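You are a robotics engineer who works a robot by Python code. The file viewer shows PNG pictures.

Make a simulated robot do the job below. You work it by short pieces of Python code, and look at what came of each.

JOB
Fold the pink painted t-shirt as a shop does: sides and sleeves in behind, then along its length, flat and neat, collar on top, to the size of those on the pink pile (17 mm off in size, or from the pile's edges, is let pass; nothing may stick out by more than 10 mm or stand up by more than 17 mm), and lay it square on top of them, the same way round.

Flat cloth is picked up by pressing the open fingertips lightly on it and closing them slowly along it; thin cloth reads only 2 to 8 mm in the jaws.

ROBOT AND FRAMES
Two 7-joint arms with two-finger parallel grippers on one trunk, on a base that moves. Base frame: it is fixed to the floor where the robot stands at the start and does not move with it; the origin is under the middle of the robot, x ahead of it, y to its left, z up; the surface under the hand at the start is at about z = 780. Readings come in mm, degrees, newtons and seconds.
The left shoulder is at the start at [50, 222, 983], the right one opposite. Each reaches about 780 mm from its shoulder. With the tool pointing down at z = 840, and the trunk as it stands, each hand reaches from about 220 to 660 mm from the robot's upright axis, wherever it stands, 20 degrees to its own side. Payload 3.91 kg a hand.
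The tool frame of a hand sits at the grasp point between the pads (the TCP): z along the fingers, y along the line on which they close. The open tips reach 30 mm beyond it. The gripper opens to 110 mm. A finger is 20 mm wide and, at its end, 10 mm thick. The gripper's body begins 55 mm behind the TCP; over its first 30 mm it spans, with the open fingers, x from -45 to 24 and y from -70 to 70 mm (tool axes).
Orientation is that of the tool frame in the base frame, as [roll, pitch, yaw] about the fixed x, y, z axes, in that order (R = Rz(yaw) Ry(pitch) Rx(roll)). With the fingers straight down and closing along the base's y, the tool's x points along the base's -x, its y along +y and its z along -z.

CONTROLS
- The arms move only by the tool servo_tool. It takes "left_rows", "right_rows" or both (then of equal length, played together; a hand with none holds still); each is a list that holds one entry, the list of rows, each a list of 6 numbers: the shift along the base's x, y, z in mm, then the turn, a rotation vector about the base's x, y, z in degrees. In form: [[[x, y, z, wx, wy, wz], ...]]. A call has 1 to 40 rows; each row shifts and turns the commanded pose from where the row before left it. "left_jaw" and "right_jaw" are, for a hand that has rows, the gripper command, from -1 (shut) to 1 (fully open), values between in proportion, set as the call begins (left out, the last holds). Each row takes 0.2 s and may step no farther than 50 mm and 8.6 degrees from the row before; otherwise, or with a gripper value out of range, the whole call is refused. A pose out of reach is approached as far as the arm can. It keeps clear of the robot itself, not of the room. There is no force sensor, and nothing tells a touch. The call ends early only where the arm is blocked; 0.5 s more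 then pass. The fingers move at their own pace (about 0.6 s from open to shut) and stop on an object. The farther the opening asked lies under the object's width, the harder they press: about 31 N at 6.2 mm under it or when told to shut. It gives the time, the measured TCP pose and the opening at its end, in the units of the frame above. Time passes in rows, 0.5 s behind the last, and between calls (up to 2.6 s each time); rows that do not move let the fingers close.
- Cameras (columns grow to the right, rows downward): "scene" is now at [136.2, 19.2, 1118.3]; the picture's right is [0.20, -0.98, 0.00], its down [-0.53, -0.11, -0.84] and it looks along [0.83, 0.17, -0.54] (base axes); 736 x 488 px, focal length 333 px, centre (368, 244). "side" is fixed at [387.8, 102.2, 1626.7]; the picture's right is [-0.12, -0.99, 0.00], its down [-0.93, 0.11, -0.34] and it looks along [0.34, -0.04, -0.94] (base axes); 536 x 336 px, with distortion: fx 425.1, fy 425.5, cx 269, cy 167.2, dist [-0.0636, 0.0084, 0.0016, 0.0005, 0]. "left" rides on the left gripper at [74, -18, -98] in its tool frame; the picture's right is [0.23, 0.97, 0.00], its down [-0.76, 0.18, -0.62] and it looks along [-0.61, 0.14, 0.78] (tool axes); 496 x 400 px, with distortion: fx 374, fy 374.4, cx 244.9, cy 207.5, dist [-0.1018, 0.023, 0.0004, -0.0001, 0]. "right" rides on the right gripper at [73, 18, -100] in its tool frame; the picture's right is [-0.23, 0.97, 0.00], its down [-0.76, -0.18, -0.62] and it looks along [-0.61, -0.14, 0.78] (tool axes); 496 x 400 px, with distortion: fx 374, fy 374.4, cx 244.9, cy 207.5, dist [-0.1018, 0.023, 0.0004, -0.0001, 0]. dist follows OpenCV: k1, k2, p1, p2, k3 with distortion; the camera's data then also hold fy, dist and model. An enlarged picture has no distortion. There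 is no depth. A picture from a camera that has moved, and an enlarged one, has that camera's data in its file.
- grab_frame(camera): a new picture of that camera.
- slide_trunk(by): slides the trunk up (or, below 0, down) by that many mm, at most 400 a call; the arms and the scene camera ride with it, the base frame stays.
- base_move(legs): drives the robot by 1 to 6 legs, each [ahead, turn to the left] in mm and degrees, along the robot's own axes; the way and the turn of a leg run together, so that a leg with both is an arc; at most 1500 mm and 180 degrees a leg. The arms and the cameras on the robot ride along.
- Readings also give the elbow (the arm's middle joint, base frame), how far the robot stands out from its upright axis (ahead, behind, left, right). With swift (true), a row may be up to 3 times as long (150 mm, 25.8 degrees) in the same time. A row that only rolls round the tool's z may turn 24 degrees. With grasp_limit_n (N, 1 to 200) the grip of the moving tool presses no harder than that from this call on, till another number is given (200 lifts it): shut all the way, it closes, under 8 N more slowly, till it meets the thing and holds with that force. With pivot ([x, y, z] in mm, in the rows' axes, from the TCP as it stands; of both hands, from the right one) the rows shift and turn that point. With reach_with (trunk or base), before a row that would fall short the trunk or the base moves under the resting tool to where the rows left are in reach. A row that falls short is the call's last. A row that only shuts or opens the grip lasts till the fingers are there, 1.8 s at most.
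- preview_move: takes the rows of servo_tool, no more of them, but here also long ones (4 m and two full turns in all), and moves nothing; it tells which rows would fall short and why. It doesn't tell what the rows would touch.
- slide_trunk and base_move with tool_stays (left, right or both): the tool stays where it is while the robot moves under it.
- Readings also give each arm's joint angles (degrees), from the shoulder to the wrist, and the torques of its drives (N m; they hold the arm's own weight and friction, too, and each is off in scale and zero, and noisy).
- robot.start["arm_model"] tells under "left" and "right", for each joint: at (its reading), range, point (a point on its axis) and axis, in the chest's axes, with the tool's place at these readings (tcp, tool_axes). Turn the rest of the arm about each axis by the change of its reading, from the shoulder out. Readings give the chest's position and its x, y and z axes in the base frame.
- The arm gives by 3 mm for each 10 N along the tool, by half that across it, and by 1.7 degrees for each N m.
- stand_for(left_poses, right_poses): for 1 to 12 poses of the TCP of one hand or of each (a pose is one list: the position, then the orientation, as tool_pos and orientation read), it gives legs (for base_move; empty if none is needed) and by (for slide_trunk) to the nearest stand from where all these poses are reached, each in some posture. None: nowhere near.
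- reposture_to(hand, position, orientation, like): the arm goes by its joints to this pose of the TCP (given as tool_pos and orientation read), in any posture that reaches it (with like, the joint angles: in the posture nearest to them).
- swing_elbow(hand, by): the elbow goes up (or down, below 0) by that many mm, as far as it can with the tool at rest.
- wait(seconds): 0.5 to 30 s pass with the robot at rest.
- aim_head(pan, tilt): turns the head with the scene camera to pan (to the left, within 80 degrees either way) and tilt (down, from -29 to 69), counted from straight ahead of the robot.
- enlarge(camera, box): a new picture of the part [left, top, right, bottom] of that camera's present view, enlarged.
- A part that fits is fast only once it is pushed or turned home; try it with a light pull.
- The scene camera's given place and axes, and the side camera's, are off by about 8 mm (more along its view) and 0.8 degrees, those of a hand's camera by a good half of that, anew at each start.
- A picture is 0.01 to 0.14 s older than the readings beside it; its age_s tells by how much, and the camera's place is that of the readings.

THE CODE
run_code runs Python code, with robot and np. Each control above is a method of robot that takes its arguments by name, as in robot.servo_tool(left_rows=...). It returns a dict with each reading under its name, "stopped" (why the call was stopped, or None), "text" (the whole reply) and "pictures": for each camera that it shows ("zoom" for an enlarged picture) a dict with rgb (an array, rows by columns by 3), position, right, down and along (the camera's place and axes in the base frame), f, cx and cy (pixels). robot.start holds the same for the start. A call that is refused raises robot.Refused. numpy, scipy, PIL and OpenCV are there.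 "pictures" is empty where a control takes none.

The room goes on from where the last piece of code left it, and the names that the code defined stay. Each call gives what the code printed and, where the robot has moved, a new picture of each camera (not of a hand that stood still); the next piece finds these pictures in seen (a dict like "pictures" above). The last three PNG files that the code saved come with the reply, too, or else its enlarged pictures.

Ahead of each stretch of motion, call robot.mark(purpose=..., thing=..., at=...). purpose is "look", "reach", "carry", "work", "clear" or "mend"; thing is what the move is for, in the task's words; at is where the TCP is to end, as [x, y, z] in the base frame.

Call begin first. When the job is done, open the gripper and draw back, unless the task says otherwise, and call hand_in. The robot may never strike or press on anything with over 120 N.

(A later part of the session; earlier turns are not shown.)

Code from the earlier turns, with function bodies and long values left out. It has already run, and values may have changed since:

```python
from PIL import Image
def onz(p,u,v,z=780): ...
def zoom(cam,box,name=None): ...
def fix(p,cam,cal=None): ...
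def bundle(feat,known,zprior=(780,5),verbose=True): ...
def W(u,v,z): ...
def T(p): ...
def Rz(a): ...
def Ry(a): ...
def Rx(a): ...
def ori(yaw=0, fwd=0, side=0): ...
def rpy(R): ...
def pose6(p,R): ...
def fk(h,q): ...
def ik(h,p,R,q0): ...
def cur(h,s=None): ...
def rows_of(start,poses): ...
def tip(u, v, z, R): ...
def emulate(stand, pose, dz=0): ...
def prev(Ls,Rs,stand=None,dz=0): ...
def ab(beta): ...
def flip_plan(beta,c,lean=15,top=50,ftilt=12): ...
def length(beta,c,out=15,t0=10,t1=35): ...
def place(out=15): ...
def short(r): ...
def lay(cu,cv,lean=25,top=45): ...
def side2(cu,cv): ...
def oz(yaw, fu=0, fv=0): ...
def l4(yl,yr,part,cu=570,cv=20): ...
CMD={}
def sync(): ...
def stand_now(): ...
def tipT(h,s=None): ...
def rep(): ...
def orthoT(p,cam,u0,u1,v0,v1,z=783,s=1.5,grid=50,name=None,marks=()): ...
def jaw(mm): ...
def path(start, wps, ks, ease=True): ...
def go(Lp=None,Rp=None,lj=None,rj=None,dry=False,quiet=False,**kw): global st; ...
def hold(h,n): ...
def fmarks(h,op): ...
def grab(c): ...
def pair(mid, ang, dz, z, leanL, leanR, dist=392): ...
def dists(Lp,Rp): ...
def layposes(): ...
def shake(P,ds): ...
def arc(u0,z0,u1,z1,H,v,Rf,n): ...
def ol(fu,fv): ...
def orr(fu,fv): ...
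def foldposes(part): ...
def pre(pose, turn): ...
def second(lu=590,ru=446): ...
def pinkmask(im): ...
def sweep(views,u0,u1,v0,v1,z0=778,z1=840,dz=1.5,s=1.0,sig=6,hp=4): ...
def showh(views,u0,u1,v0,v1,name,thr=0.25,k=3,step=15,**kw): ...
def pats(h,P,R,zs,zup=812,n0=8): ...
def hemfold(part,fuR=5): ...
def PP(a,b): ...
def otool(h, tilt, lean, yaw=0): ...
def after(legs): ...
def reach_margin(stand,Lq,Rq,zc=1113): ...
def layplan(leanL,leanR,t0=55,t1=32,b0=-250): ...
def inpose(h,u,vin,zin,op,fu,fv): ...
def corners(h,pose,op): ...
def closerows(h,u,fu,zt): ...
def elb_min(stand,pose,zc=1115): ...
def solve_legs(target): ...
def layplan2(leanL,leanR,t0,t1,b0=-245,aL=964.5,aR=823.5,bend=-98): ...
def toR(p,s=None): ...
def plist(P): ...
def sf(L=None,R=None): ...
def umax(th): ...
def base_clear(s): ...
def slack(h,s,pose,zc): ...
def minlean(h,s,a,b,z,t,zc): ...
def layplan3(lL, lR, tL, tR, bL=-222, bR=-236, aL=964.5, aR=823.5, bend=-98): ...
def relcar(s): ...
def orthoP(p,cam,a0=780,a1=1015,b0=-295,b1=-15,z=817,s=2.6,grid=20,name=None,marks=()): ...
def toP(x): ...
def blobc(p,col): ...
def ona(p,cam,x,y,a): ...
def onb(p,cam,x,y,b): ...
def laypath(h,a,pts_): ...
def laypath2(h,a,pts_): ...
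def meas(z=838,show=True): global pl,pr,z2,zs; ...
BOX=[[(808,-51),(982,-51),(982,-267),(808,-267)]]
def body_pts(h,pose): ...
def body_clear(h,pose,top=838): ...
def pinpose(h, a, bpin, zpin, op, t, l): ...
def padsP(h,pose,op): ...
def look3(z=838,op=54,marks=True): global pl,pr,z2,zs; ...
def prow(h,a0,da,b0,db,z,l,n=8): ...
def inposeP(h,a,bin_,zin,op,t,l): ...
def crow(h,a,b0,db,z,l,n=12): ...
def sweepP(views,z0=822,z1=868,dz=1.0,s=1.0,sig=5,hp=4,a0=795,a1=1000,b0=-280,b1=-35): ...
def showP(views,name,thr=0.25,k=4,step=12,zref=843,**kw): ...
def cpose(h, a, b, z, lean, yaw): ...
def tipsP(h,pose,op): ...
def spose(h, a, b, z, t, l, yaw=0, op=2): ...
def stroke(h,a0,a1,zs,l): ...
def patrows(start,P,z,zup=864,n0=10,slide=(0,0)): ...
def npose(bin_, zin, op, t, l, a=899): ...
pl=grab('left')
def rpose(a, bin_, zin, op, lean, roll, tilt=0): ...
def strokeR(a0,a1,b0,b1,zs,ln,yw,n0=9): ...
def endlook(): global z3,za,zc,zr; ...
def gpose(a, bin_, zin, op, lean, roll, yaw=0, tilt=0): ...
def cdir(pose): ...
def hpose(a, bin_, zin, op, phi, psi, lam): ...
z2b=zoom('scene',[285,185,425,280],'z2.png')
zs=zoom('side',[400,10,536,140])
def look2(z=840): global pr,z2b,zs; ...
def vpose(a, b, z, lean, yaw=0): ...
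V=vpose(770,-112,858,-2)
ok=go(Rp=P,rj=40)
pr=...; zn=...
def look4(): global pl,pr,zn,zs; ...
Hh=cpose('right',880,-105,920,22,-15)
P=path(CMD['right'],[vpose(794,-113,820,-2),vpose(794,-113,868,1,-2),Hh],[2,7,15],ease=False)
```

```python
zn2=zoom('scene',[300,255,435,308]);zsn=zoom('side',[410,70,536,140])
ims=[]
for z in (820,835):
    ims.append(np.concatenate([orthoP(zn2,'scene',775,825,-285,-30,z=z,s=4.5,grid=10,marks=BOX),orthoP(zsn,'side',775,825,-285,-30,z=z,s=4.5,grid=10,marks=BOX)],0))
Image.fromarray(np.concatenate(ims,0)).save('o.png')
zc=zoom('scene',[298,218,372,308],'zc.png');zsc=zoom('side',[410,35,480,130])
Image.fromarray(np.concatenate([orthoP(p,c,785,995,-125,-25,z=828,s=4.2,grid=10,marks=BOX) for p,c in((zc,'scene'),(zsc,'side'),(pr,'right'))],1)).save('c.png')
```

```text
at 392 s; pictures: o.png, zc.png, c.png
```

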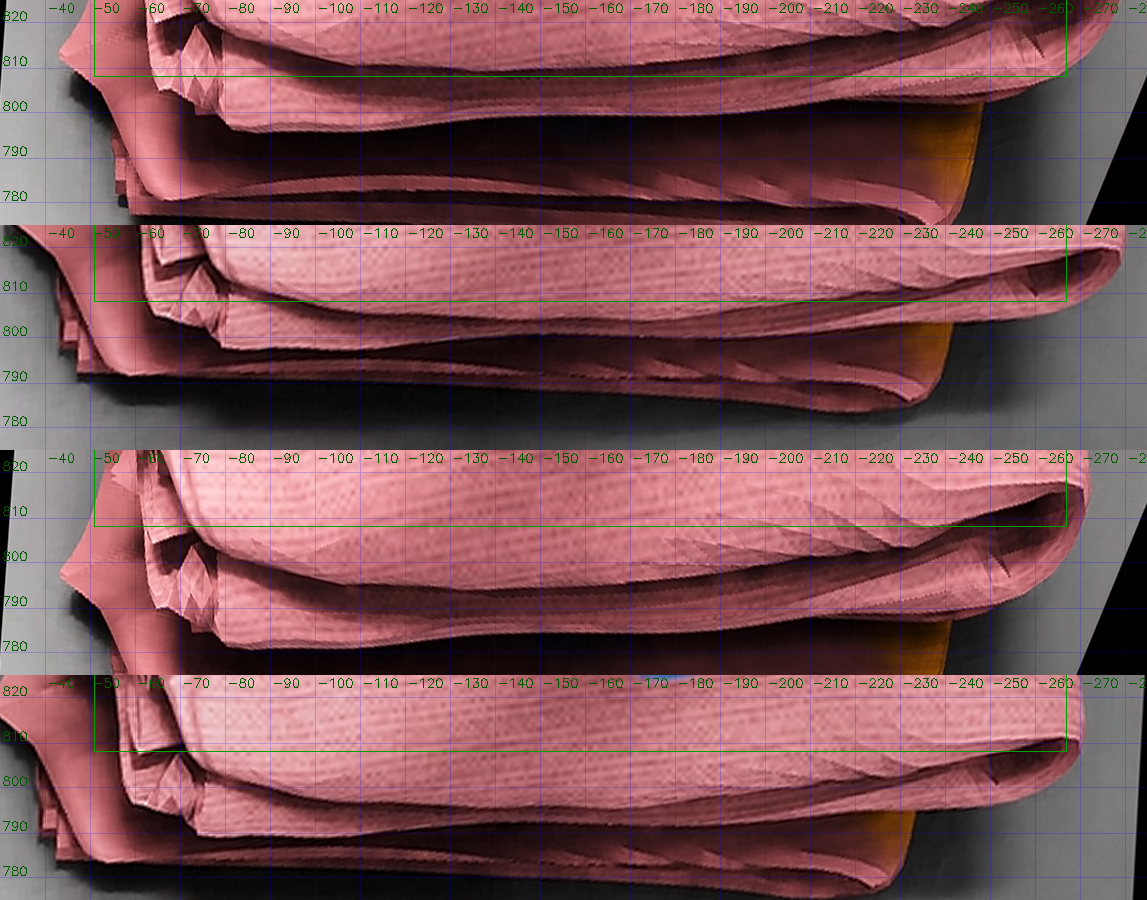

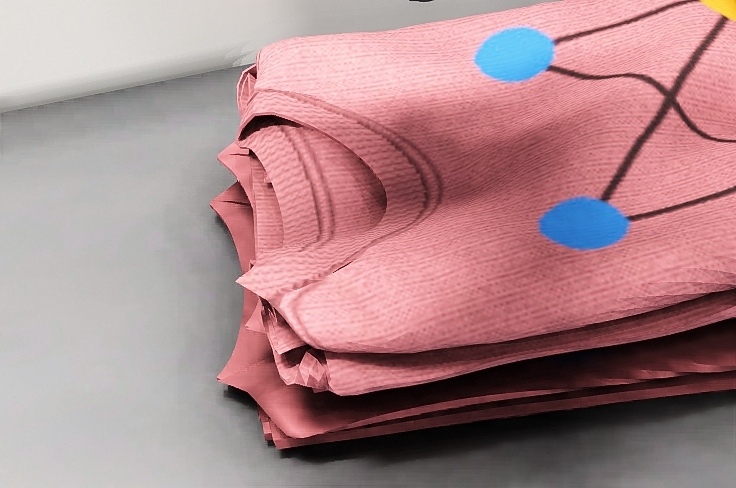

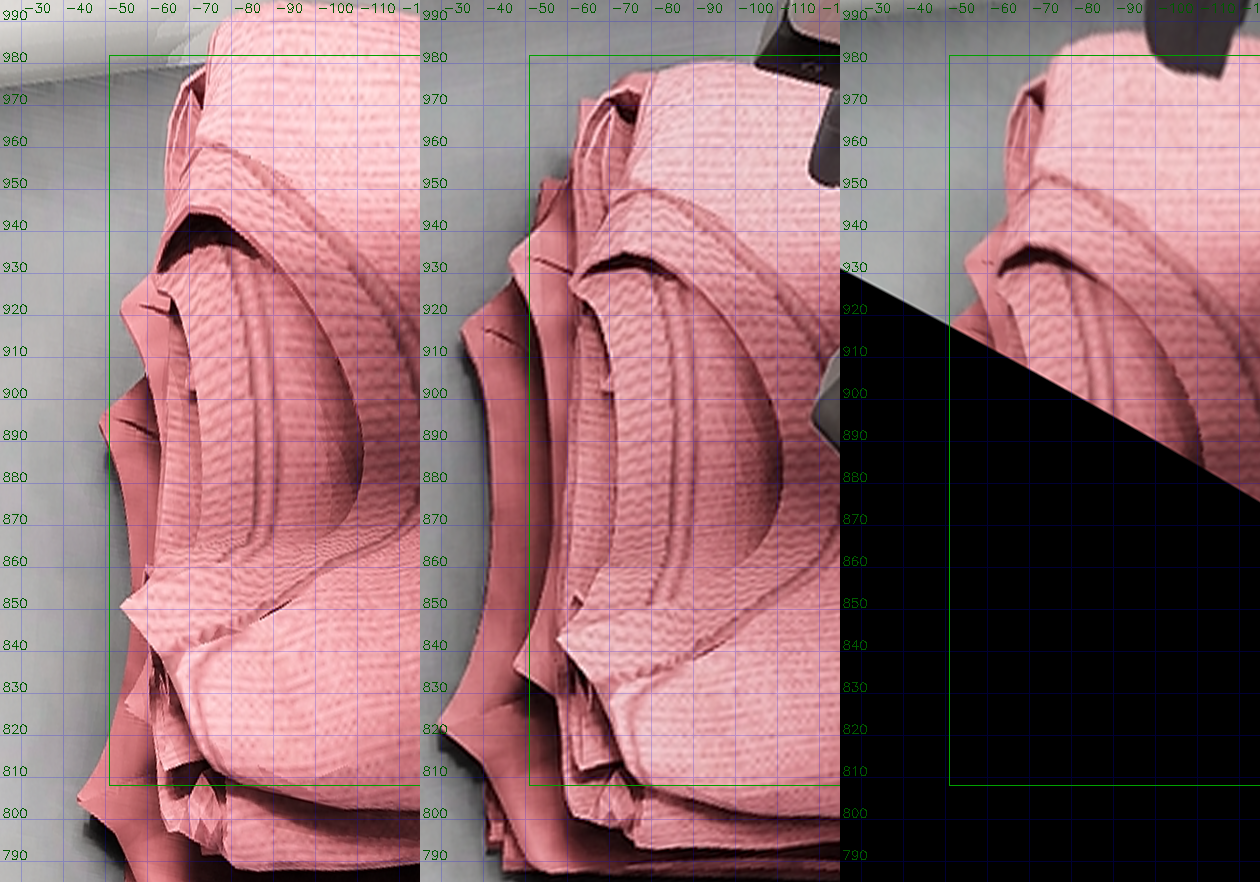

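```python
zn=zoom('scene',[300,205,435,300]);zs=zoom('side',[410,30,536,135])
Z,C=showP([(zn,'scene'),(zs,'side'),(pr,'right'),(z2b,'scene')],'h.png',z0=820,z1=870)
Z2,C2=showP([(zn,'scene'),(zs,'side'),(pr,'right')],'h2.png',z0=820,z1=870)
```

```text
at 392 s; pictures: h.png, h2.png
```

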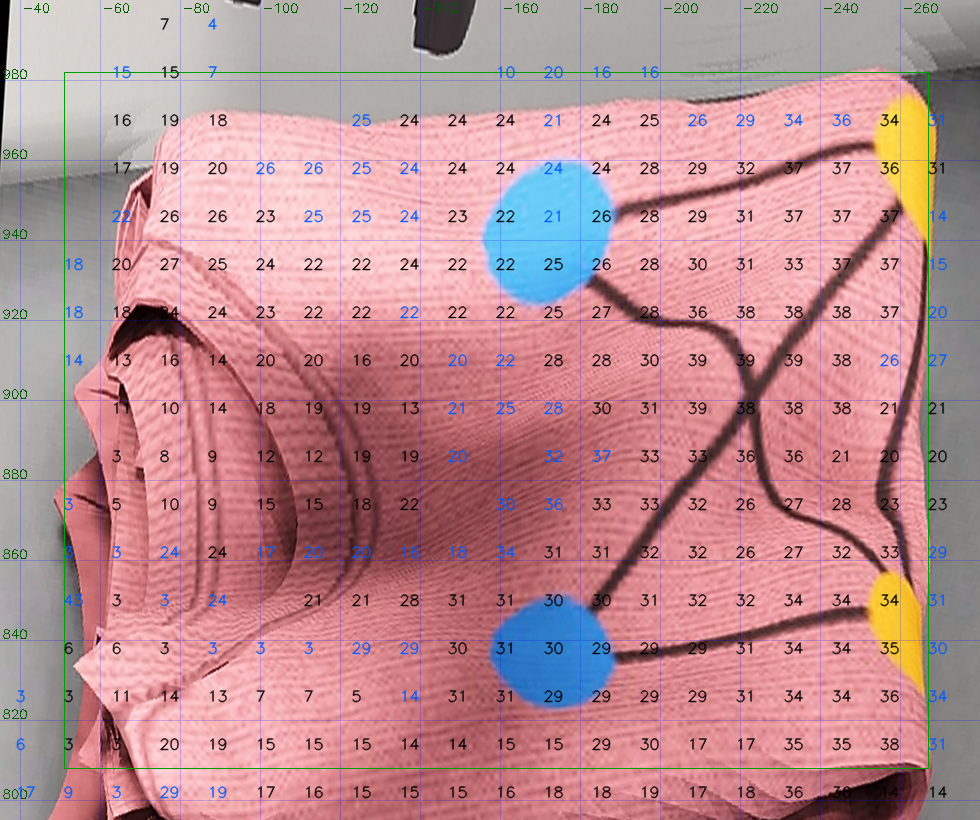

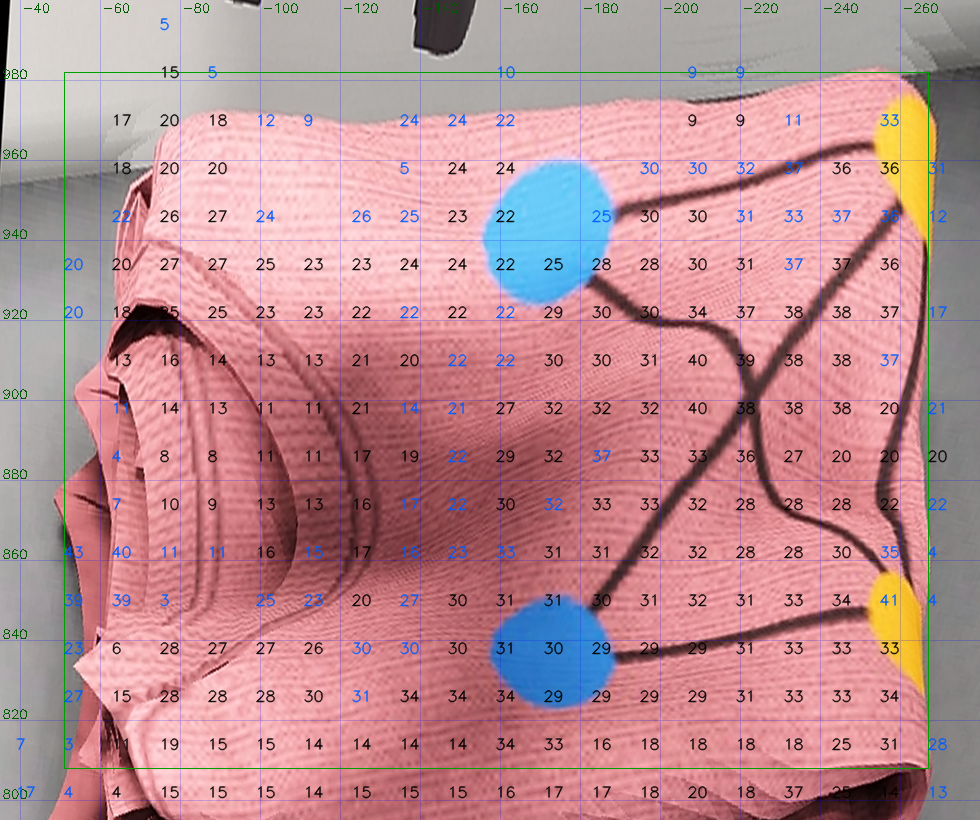

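```python
Q=cpose('right',936,-122,833.5,28,3)
P=path(CMD['right'],[cpose('right',930,-120,868,27,0),Q],[6,12],ease=True)
print([elb_min(stand_now(),p) for p in P],body_clear('right',Q,856))
print(short(prev([],P+[cpose('right',950,-118,833,31,3)])))
robot.mark(purpose='mend',thing='pink t-shirt: smooth its top toward the far side',at=[float(x) for x in Q[0].round()])
go(Rp=P)
print(tipsP('right',cur('right'),30))
look4()
```

```text
[(-315, 560), (-311, 565), (-305, 570), (-297, 575), (-292, 578), (-294, 579), (-289, 581), (-284, 582), (-280, 583), (-278, 584), (-277, 584), (-277, 584)] pile 34 table 109 back 104 right 151
right hand would fall short: row 13 (row 13: joint 4 at its end (1 is at the shoulder); short by 8.0 mm and 2.0 degrees
t 394.5 stopped None stand [237.5 -46.5 -11.9] chest z 1113.5
left tip [822.3 113.9 959.8] err [0.2 0.  0.3] open 23.9 q [110.0, 59.8, -108.1, 95.9, -83.1, 64.3, 42.9] elbow [ 540.  367. 1165.]
right tip [ 919.9 -235.5  837.1] err [-0.5  0.2  0.2] open 29.4 q [83.1, -6.7, -98.8, 20.8, -96.4, 54.5, -156.0] elbow [ 536. -285. 1075.]
[array([ 934.5, -102. ,  833.7]), array([ 936.6, -141.9,  833.8])]
scene blue [[940.7, -170.6, 845.0], [832.3, -173.3, 845.0]]
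side blue [[829.5, -172.8, 845.0]]
right blue [[940.3, -169.1, 845.0]]
at 395 s; pictures: scene, right, side, zn.png, o.png
```

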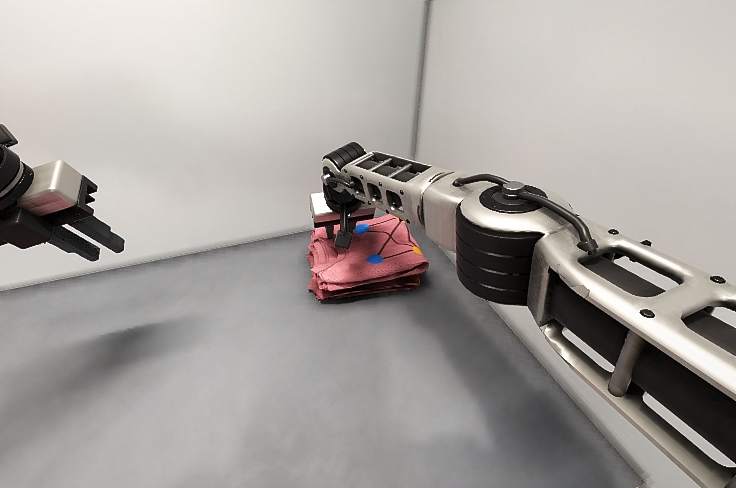

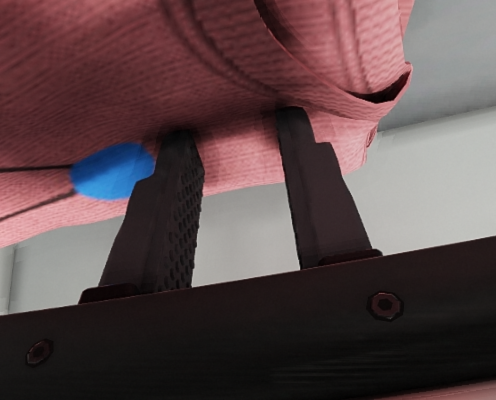

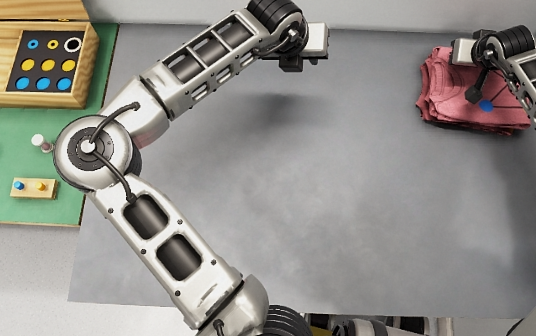

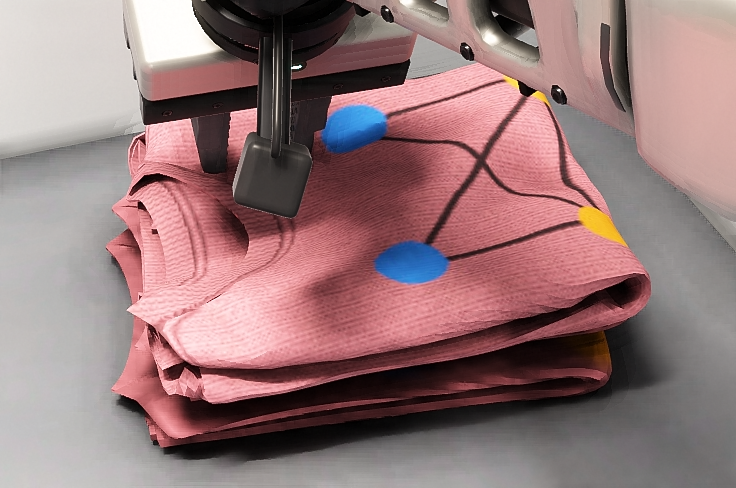

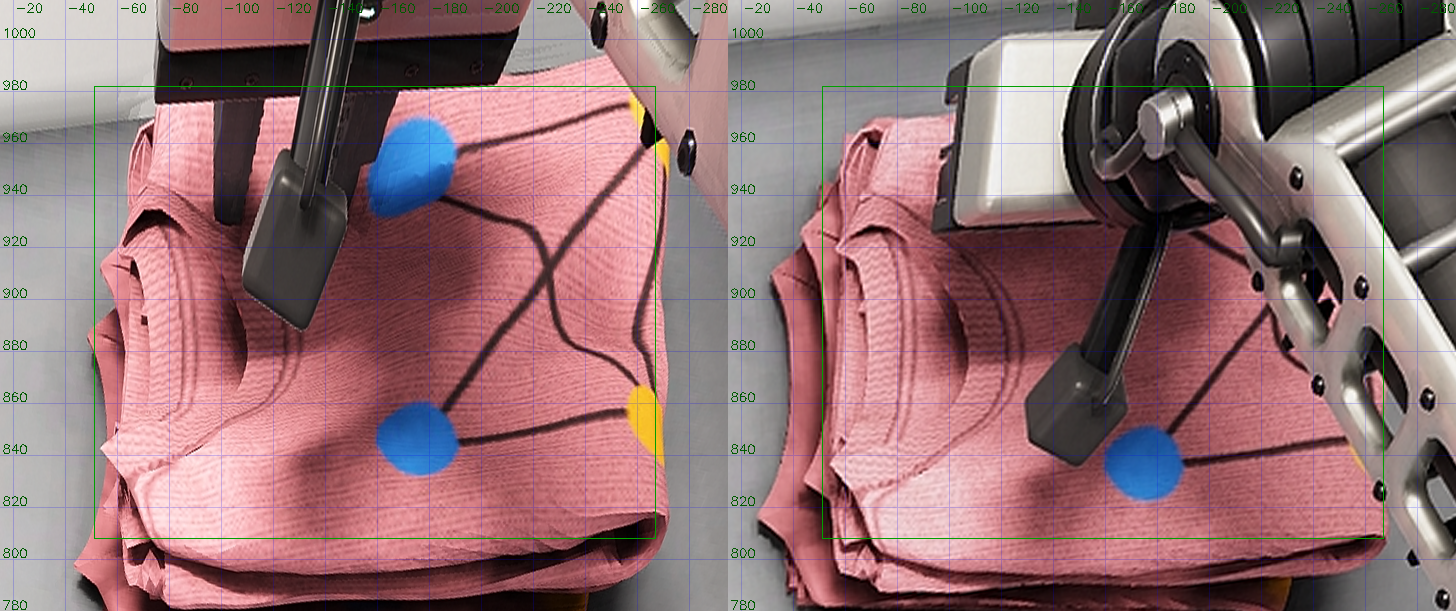

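```python
Q1=cpose('right',938,-121.5,831.5,30,3);Q2=cpose('right',949,-119,831.3,34,3)
P=path(CMD['right'],[Q1,Q2],[3,10],ease=False)
print([elb_min(stand_now(),p) for p in P],body_clear('right',Q2,856))
robot.mark(purpose='work',thing='pink t-shirt: smooth its top toward the far side',at=[float(x) for x in Q2[0].round()])
go(Rp=P)
print(tipsP('right',cur('right'),30))
look4()
```

```text
[(-284, 583), (-289, 581), (-293, 580), (-295, 580), (-296, 579), (-297, 579), (-297, 579), (-296, 579), (-295, 579), (-293, 580)] pile 16 table 92 back 101 right 154
t 397.0 stopped None stand [237.5 -46.5 -11.9] chest z 1113.5
left tip [822.  113.8 960. ] err [-0.1 -0.   0.5] open 23.9 q [110.0, 59.8, -108.1, 95.9, -83.1, 64.3, 42.9] elbow [ 540.  367. 1165.]
right tip [ 932.4 -234.2  836.1] err [-0.8  0.1  0.9] open 29.4 q [82.7, -4.5, -101.3, 26.0, -100.5, 48.3, -149.5] elbow [ 536. -295. 1072.]
[array([947.2, -99.2, 832.1]), array([ 949.2, -139.1,  832.3])]
scene blue [[945.4, -168.2, 845.0], [845.4, -181.4, 845.0], [830.5, -169.3, 845.0]]
side blue [[827.6, -168.2, 845.0]]
right blue [[943.5, -164.2, 845.0]]
at 397 s; pictures: scene, right, side, zn.png, o.png
```

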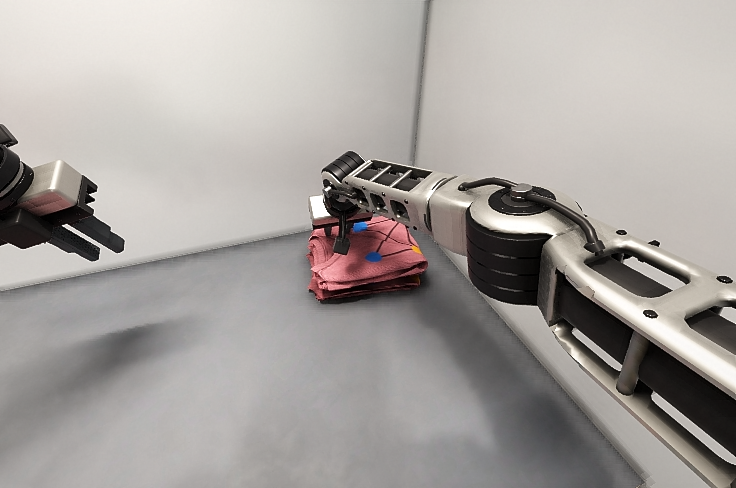

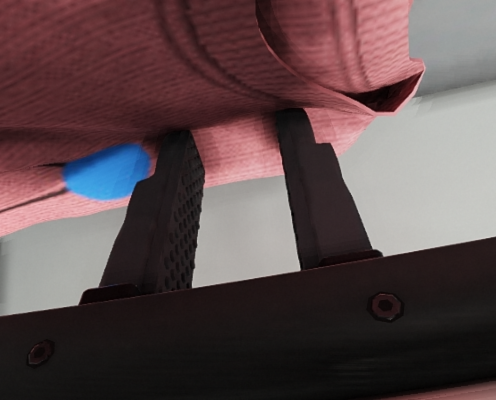

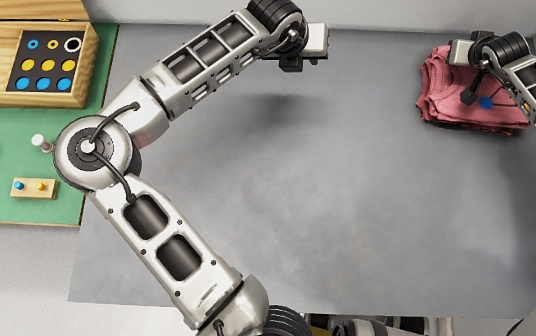

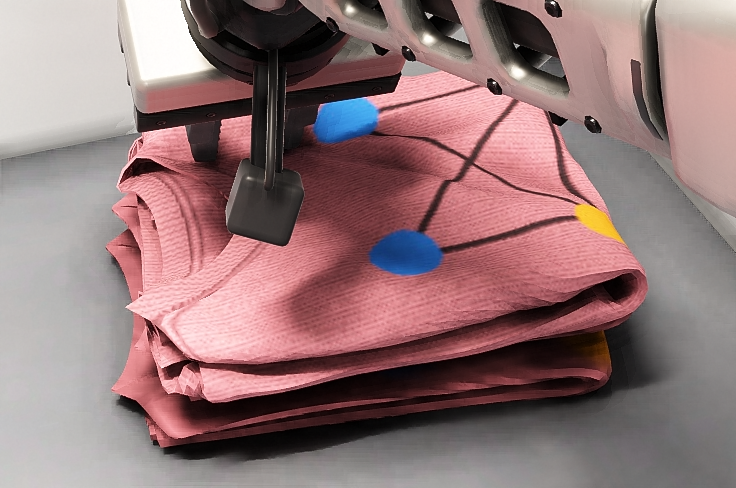

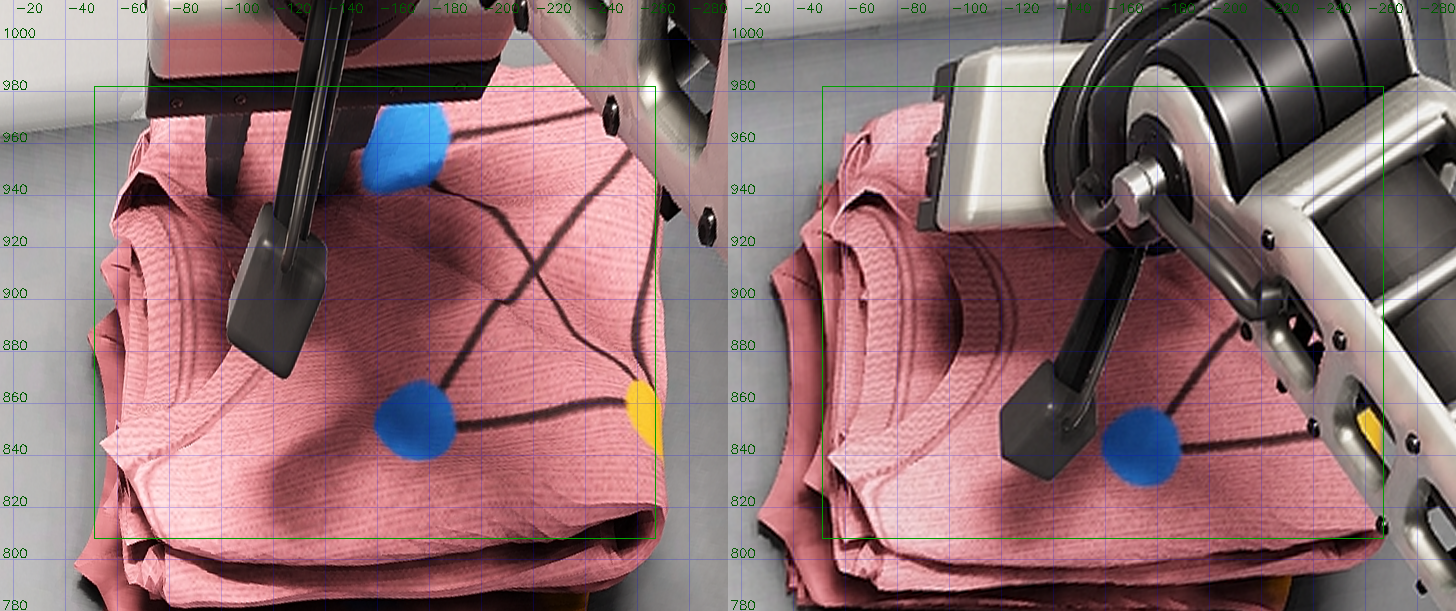

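```python
Hh=cpose('right',915,-205,905,28,-32)
P=path(CMD['right'],[cpose('right',948,-119,856,33,2),Hh],[4,14],ease=False)
print([elb_min(stand_now(),p) for p in P],body_clear('right',Hh,856))
robot.mark(purpose='reach',thing='pink t-shirt: its fold, to pat it flat',at=[float(x) for x in Hh[0].round()])
go(Rp=P,rj=22)
look4()
Z2,C2=showP([(zn,'scene'),(zs,'side'),(pr,'right')],'h2.png',z0=820,z1=870)
```

```text
[(-294, 579), (-295, 579), (-296, 579), (-297, 578), (-290, 580), (-287, 580), (-287, 580), (-290, 579), (-295, 578), (-302, 576), (-310, 574), (-319, 572), (-328, 570), (-338, 567)] pile 105 table 181 back 98 right 83
t 400.4 stopped None stand [237.5 -46.5 -11.9] chest z 1113.5
left tip [822.3 113.8 959.8] err [ 0.2 -0.1  0.3] open 23.9 q [110.0, 59.8, -108.1, 95.9, -83.1, 64.3, 42.9] elbow [ 540.  367. 1165.]
right tip [ 887.3 -318.8  908.7] err [-0.9  0.2  0.3] open 21.7 q [93.7, 4.0, -104.7, 38.8, -102.3, 71.1, -113.5] elbow [ 532. -340. 1128.]
scene blue [[946.0, -170.0, 845.0], [838.0, -172.6, 845.0]]
side blue [[947.6, -168.1, 845.0], [835.9, -171.6, 845.0]]
right blue [[952.0, -174.5, 845.0]]
at 400 s; pictures: scene, right, side, zn.png, o.png, h2.png
```

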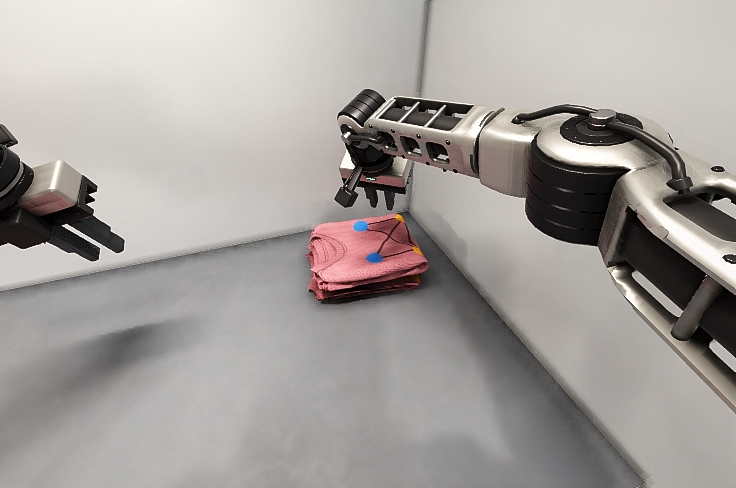

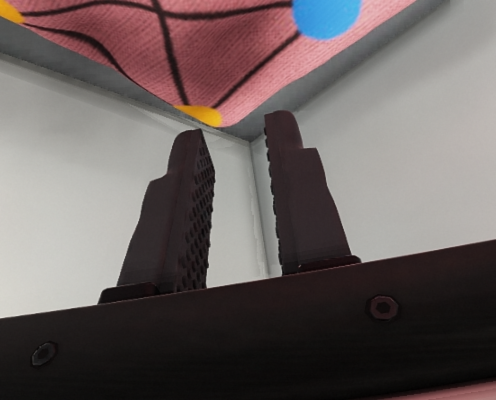

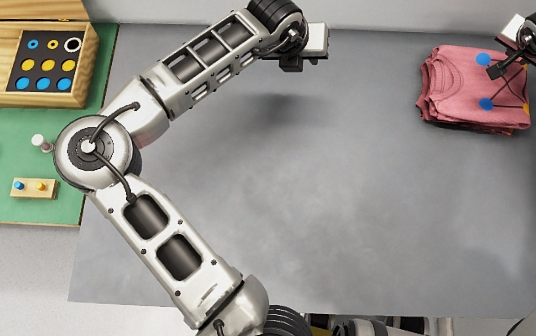

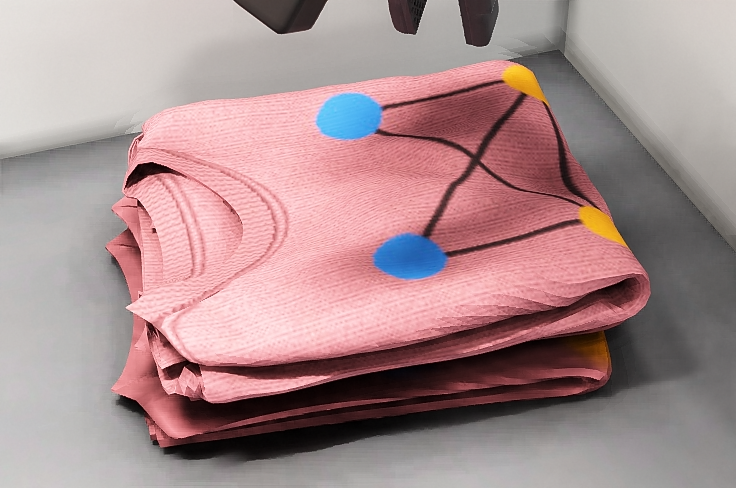

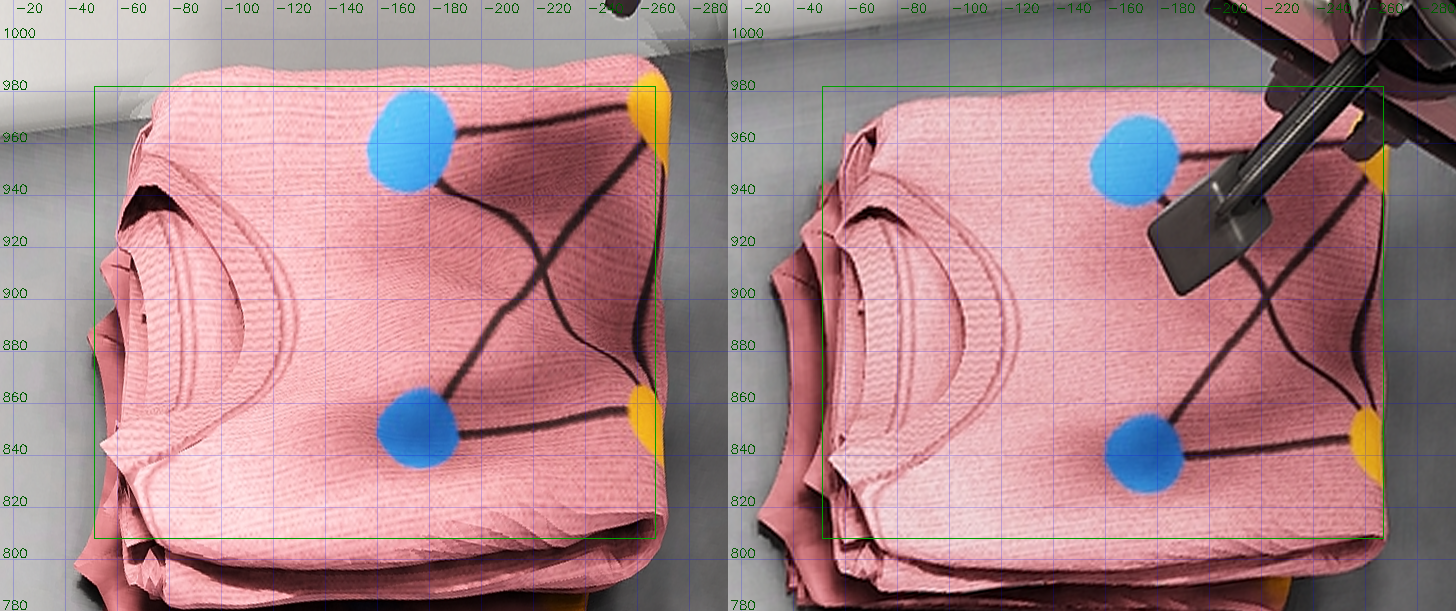

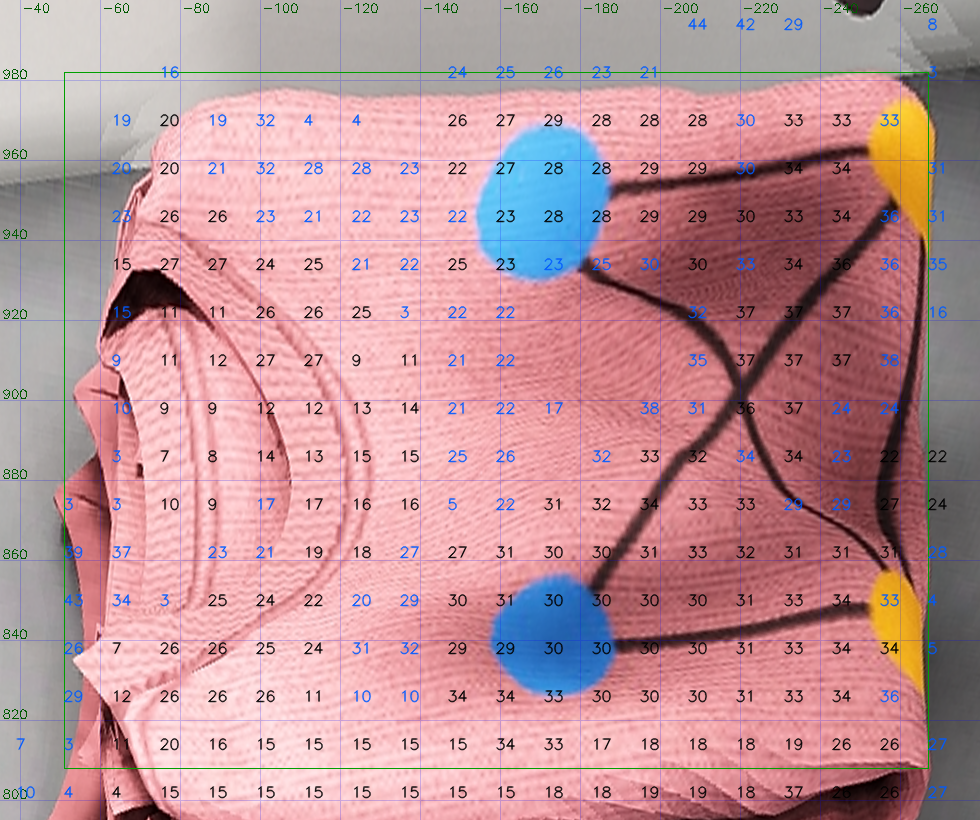

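```python
PL=[(957,-243,45,-31),(930,-244,39,-40),(908,-226,34,-48)]
P=patrows(CMD['right'],PL,831,zup=866,n0=8)
print(len(P),min(elb_min(stand_now(),p)[0] for p in P),max(elb_min(stand_now(),p)[1] for p in P))
for a,b,ln,yw in PL: print(body_clear('right',cpose('right',a,b,831,ln,yw),850))
P+=path(P[-1],[cpose('right',880,-228,895,29,-58)],[40-len(P)],ease=False)
print(min(elb_min(stand_now(),p)[0] for p in P))
robot.mark(purpose='work',thing='pink t-shirt: pat its fold flat',at=[float(x) for x in cpose('right',908,-226,831,34,-48)[0].round()])
if min(elb_min(stand_now(),p)[0] for p in P)>=-384:
    go(Rp=P)
    look4()
    Z2,C2=showP([(zn,'scene'),(zs,'side'),(pr,'right')],'h2.png',z0=820,z1=870)
```

```text
37 -352 575
pile 0 table 63 back 85 right 58
pile 9 table 79 back 94 right 62
pile 22 table 92 back 102 right 84
-352
t 408.9 stopped None stand [237.5 -46.5 -11.9] chest z 1113.5
left tip [822.4 113.9 959.7] err [0.3 0.  0.2] open 23.9 q [110.0, 59.8, -108.1, 95.9, -83.1, 64.3, 42.9] elbow [ 540.  367. 1165.]
right tip [ 847.4 -339.2  899.2] err [-1.  -0.1  0.8] open 21.7 q [93.6, 3.9, -106.8, 41.4, -104.6, 82.2, -87.1] elbow [ 532. -340. 1127.]
scene blue [[946.0, -171.5, 845.0], [838.8, -175.1, 845.0]]
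side blue [[953.9, -167.7, 845.0], [836.3, -174.3, 845.0]]
right blue []
at 409 s; pictures: scene, right, side, zn.png, o.png, h2.png
```

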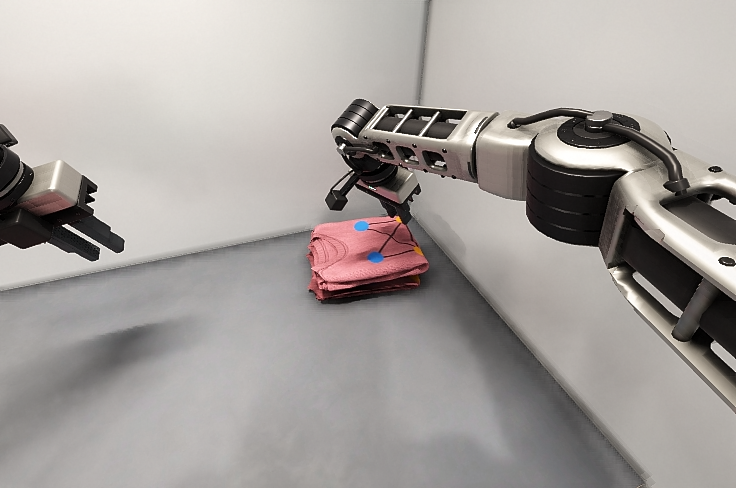

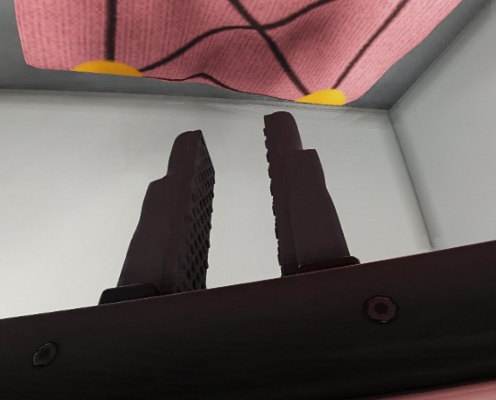

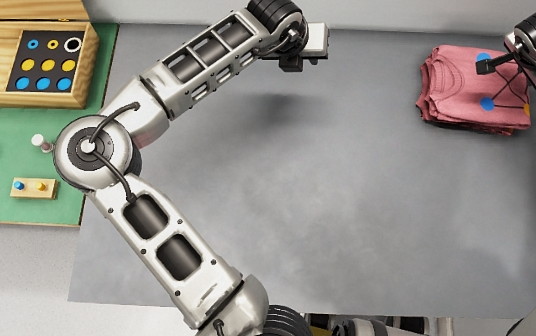

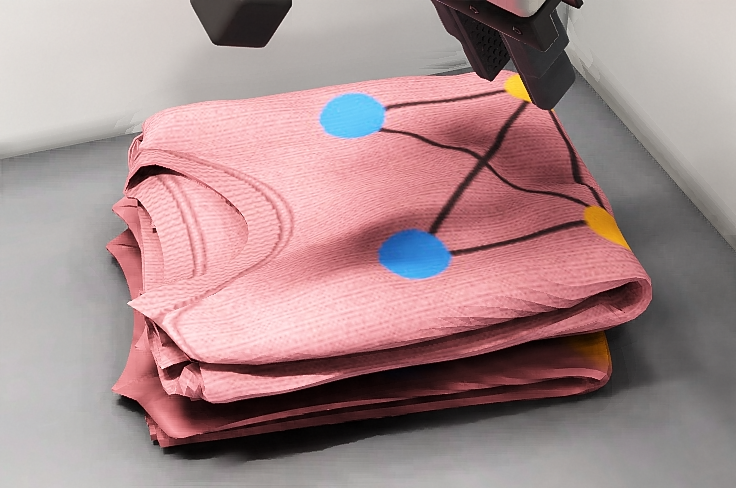

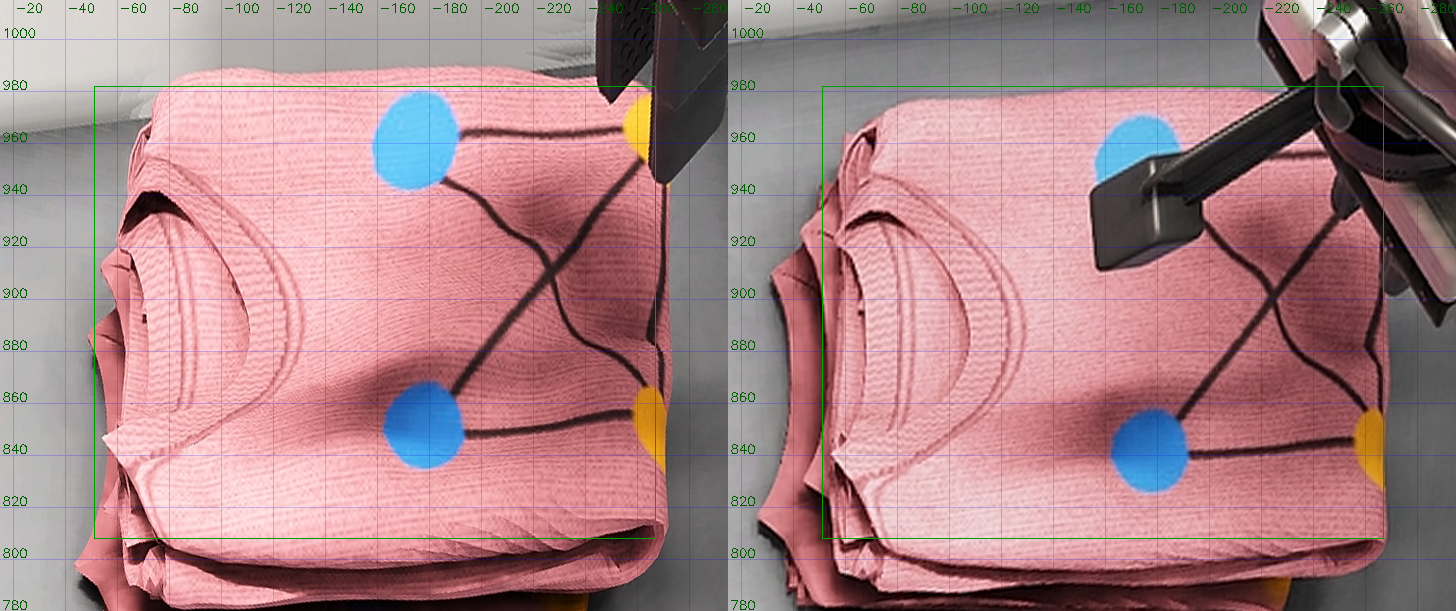

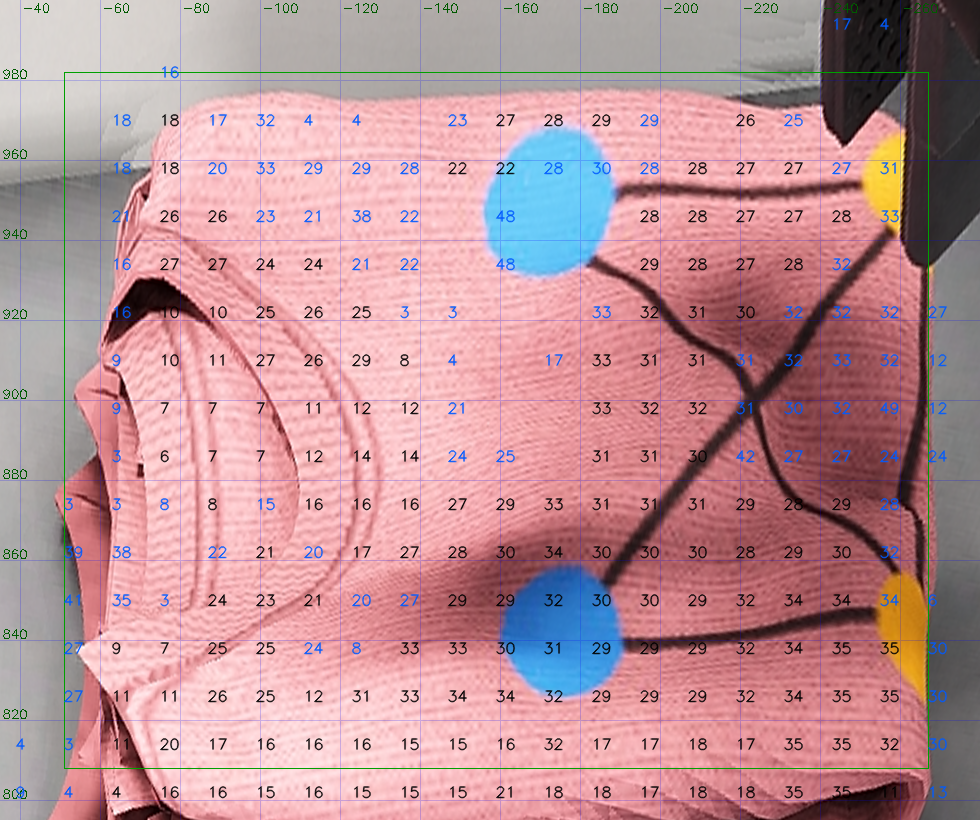

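```python
P=patrows(CMD['right'],[(836,-246,27,-76)],831,zup=866,n0=7)
P+=patrows(P[-1],[(828,-205,16,-48)],834,zup=866,n0=6,slide=(2,0))
P+=patrows(P[-1],[(826,-148,9,-20)],834,zup=866,n0=6,slide=(3,0))
print(len(P),[elb_min(stand_now(),p)[0] for p in P],max(elb_min(stand_now(),p)[1] for p in P))
for a,b,ln,yw in [(836,-246,27,-76),(828,-205,16,-48),(826,-148,9,-20)]: print(body_clear('right',cpose('right',a,b,831,ln,yw),853))
print(len(P))
```

```text
40 [-351, -359, -366, -370, -371, -370, -365, -364, -362, -359, -359, -359, -362, -364, -370, -375, -380, -385, -390, -396, -395, -393, -391, -391, -391, -393, -394, -388, -383, -378, -374, -371, -370, -368, -366, -363, -363, -363, -365, -366] 557
pile 36 table 109 back 161 right 93
pile 55 table 128 back 160 right 89
pile 59 table 132 back 162 right 129
40
at 409 s; pictures: none, as the robot has not moved
```

```python
P=patrows(CMD['right'],[(836,-246,26,-76)],831,zup=866,n0=6)
P+=patrows(P[-1],[(829,-203,13,-58)],834,zup=866,n0=5,slide=(2,0))
P+=patrows(P[-1],[(827,-148,9,-25)],834,zup=866,n0=6,slide=(3,0))
P+=path(P[-1],[cpose('right',830,-140,885,8,-20)],[2],ease=False)
em=min(elb_min(stand_now(),p)[0] for p in P);print(len(P),em,max(elb_min(stand_now(),p)[1] for p in P))
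robot.mark(purpose='work',thing='pink t-shirt: pat its near side flat',at=[float(x) for x in cpose('right',830,-148,834,9,-25)[0].round()])
if em>=-384:
    if go(Rp=P):
        Hh=tip(*PP(790,-25),935,otool('right',4,12))
        P2=path(CMD['right'],[Hh],[10]);print([elb_min(stand_now(),p) for p in P2])
        if min(elb_min(stand_now(),p)[0] for p in P2)>=-384:
            robot.mark(purpose='clear',thing='pink t-shirt',at=[float(x) for x in Hh[0].round()])
            go(Rp=P2,rj=60)
    look4()
    Z2,C2=showP([(zn,'scene'),(zs,'side'),(pr,'right')],'h2.png',z0=820,z1=870)
```

```text
40 -383 556
t 417.4 stopped None stand [237.5 -46.5 -11.9] chest z 1113.5
left tip [822.3 113.8 959.8] err [ 0.2 -0.1  0.3] open 23.9 q [110.0, 59.8, -108.1, 95.9, -83.1, 64.3, 42.9] elbow [ 540.  367. 1165.]
right tip [ 812.8 -242.7  886.8] err [-0.3  0.6  0.8] open 21.7 q [91.7, 7.8, -96.2, 51.0, -92.0, 82.1, -121.3] elbow [ 527. -359. 1120.]
[(-356, 544), (-353, 542), (-349, 538), (-344, 535), (-338, 532), (-331, 530), (-324, 529), (-317, 528), (-311, 527), (-307, 527)]
t 419.7 stopped None stand [237.5 -46.5 -11.9] chest z 1113.5
left tip [822.3 113.9 959.8] err [0.2 0.  0.3] open 23.9 q [110.0, 59.8, -108.1, 95.9, -83.1, 64.3, 42.9] elbow [ 540.  367. 1165.]
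right tip [ 780.3 -120.8  935.3] err [-0.9  0.5  0.2] open 59.8 q [97.7, -2.3, -95.4, 60.1, -93.1, 85.8, -122.9] elbow [ 535. -306. 1152.]
scene blue [[945.2, -171.5, 845.0], [833.9, -174.7, 845.0]]
side blue [[833.8, -173.3, 845.0]]
right blue [[832.8, -174.5, 845.0]]
at 420 s; pictures: scene, right, side, zn.png, o.png, h2.png
```

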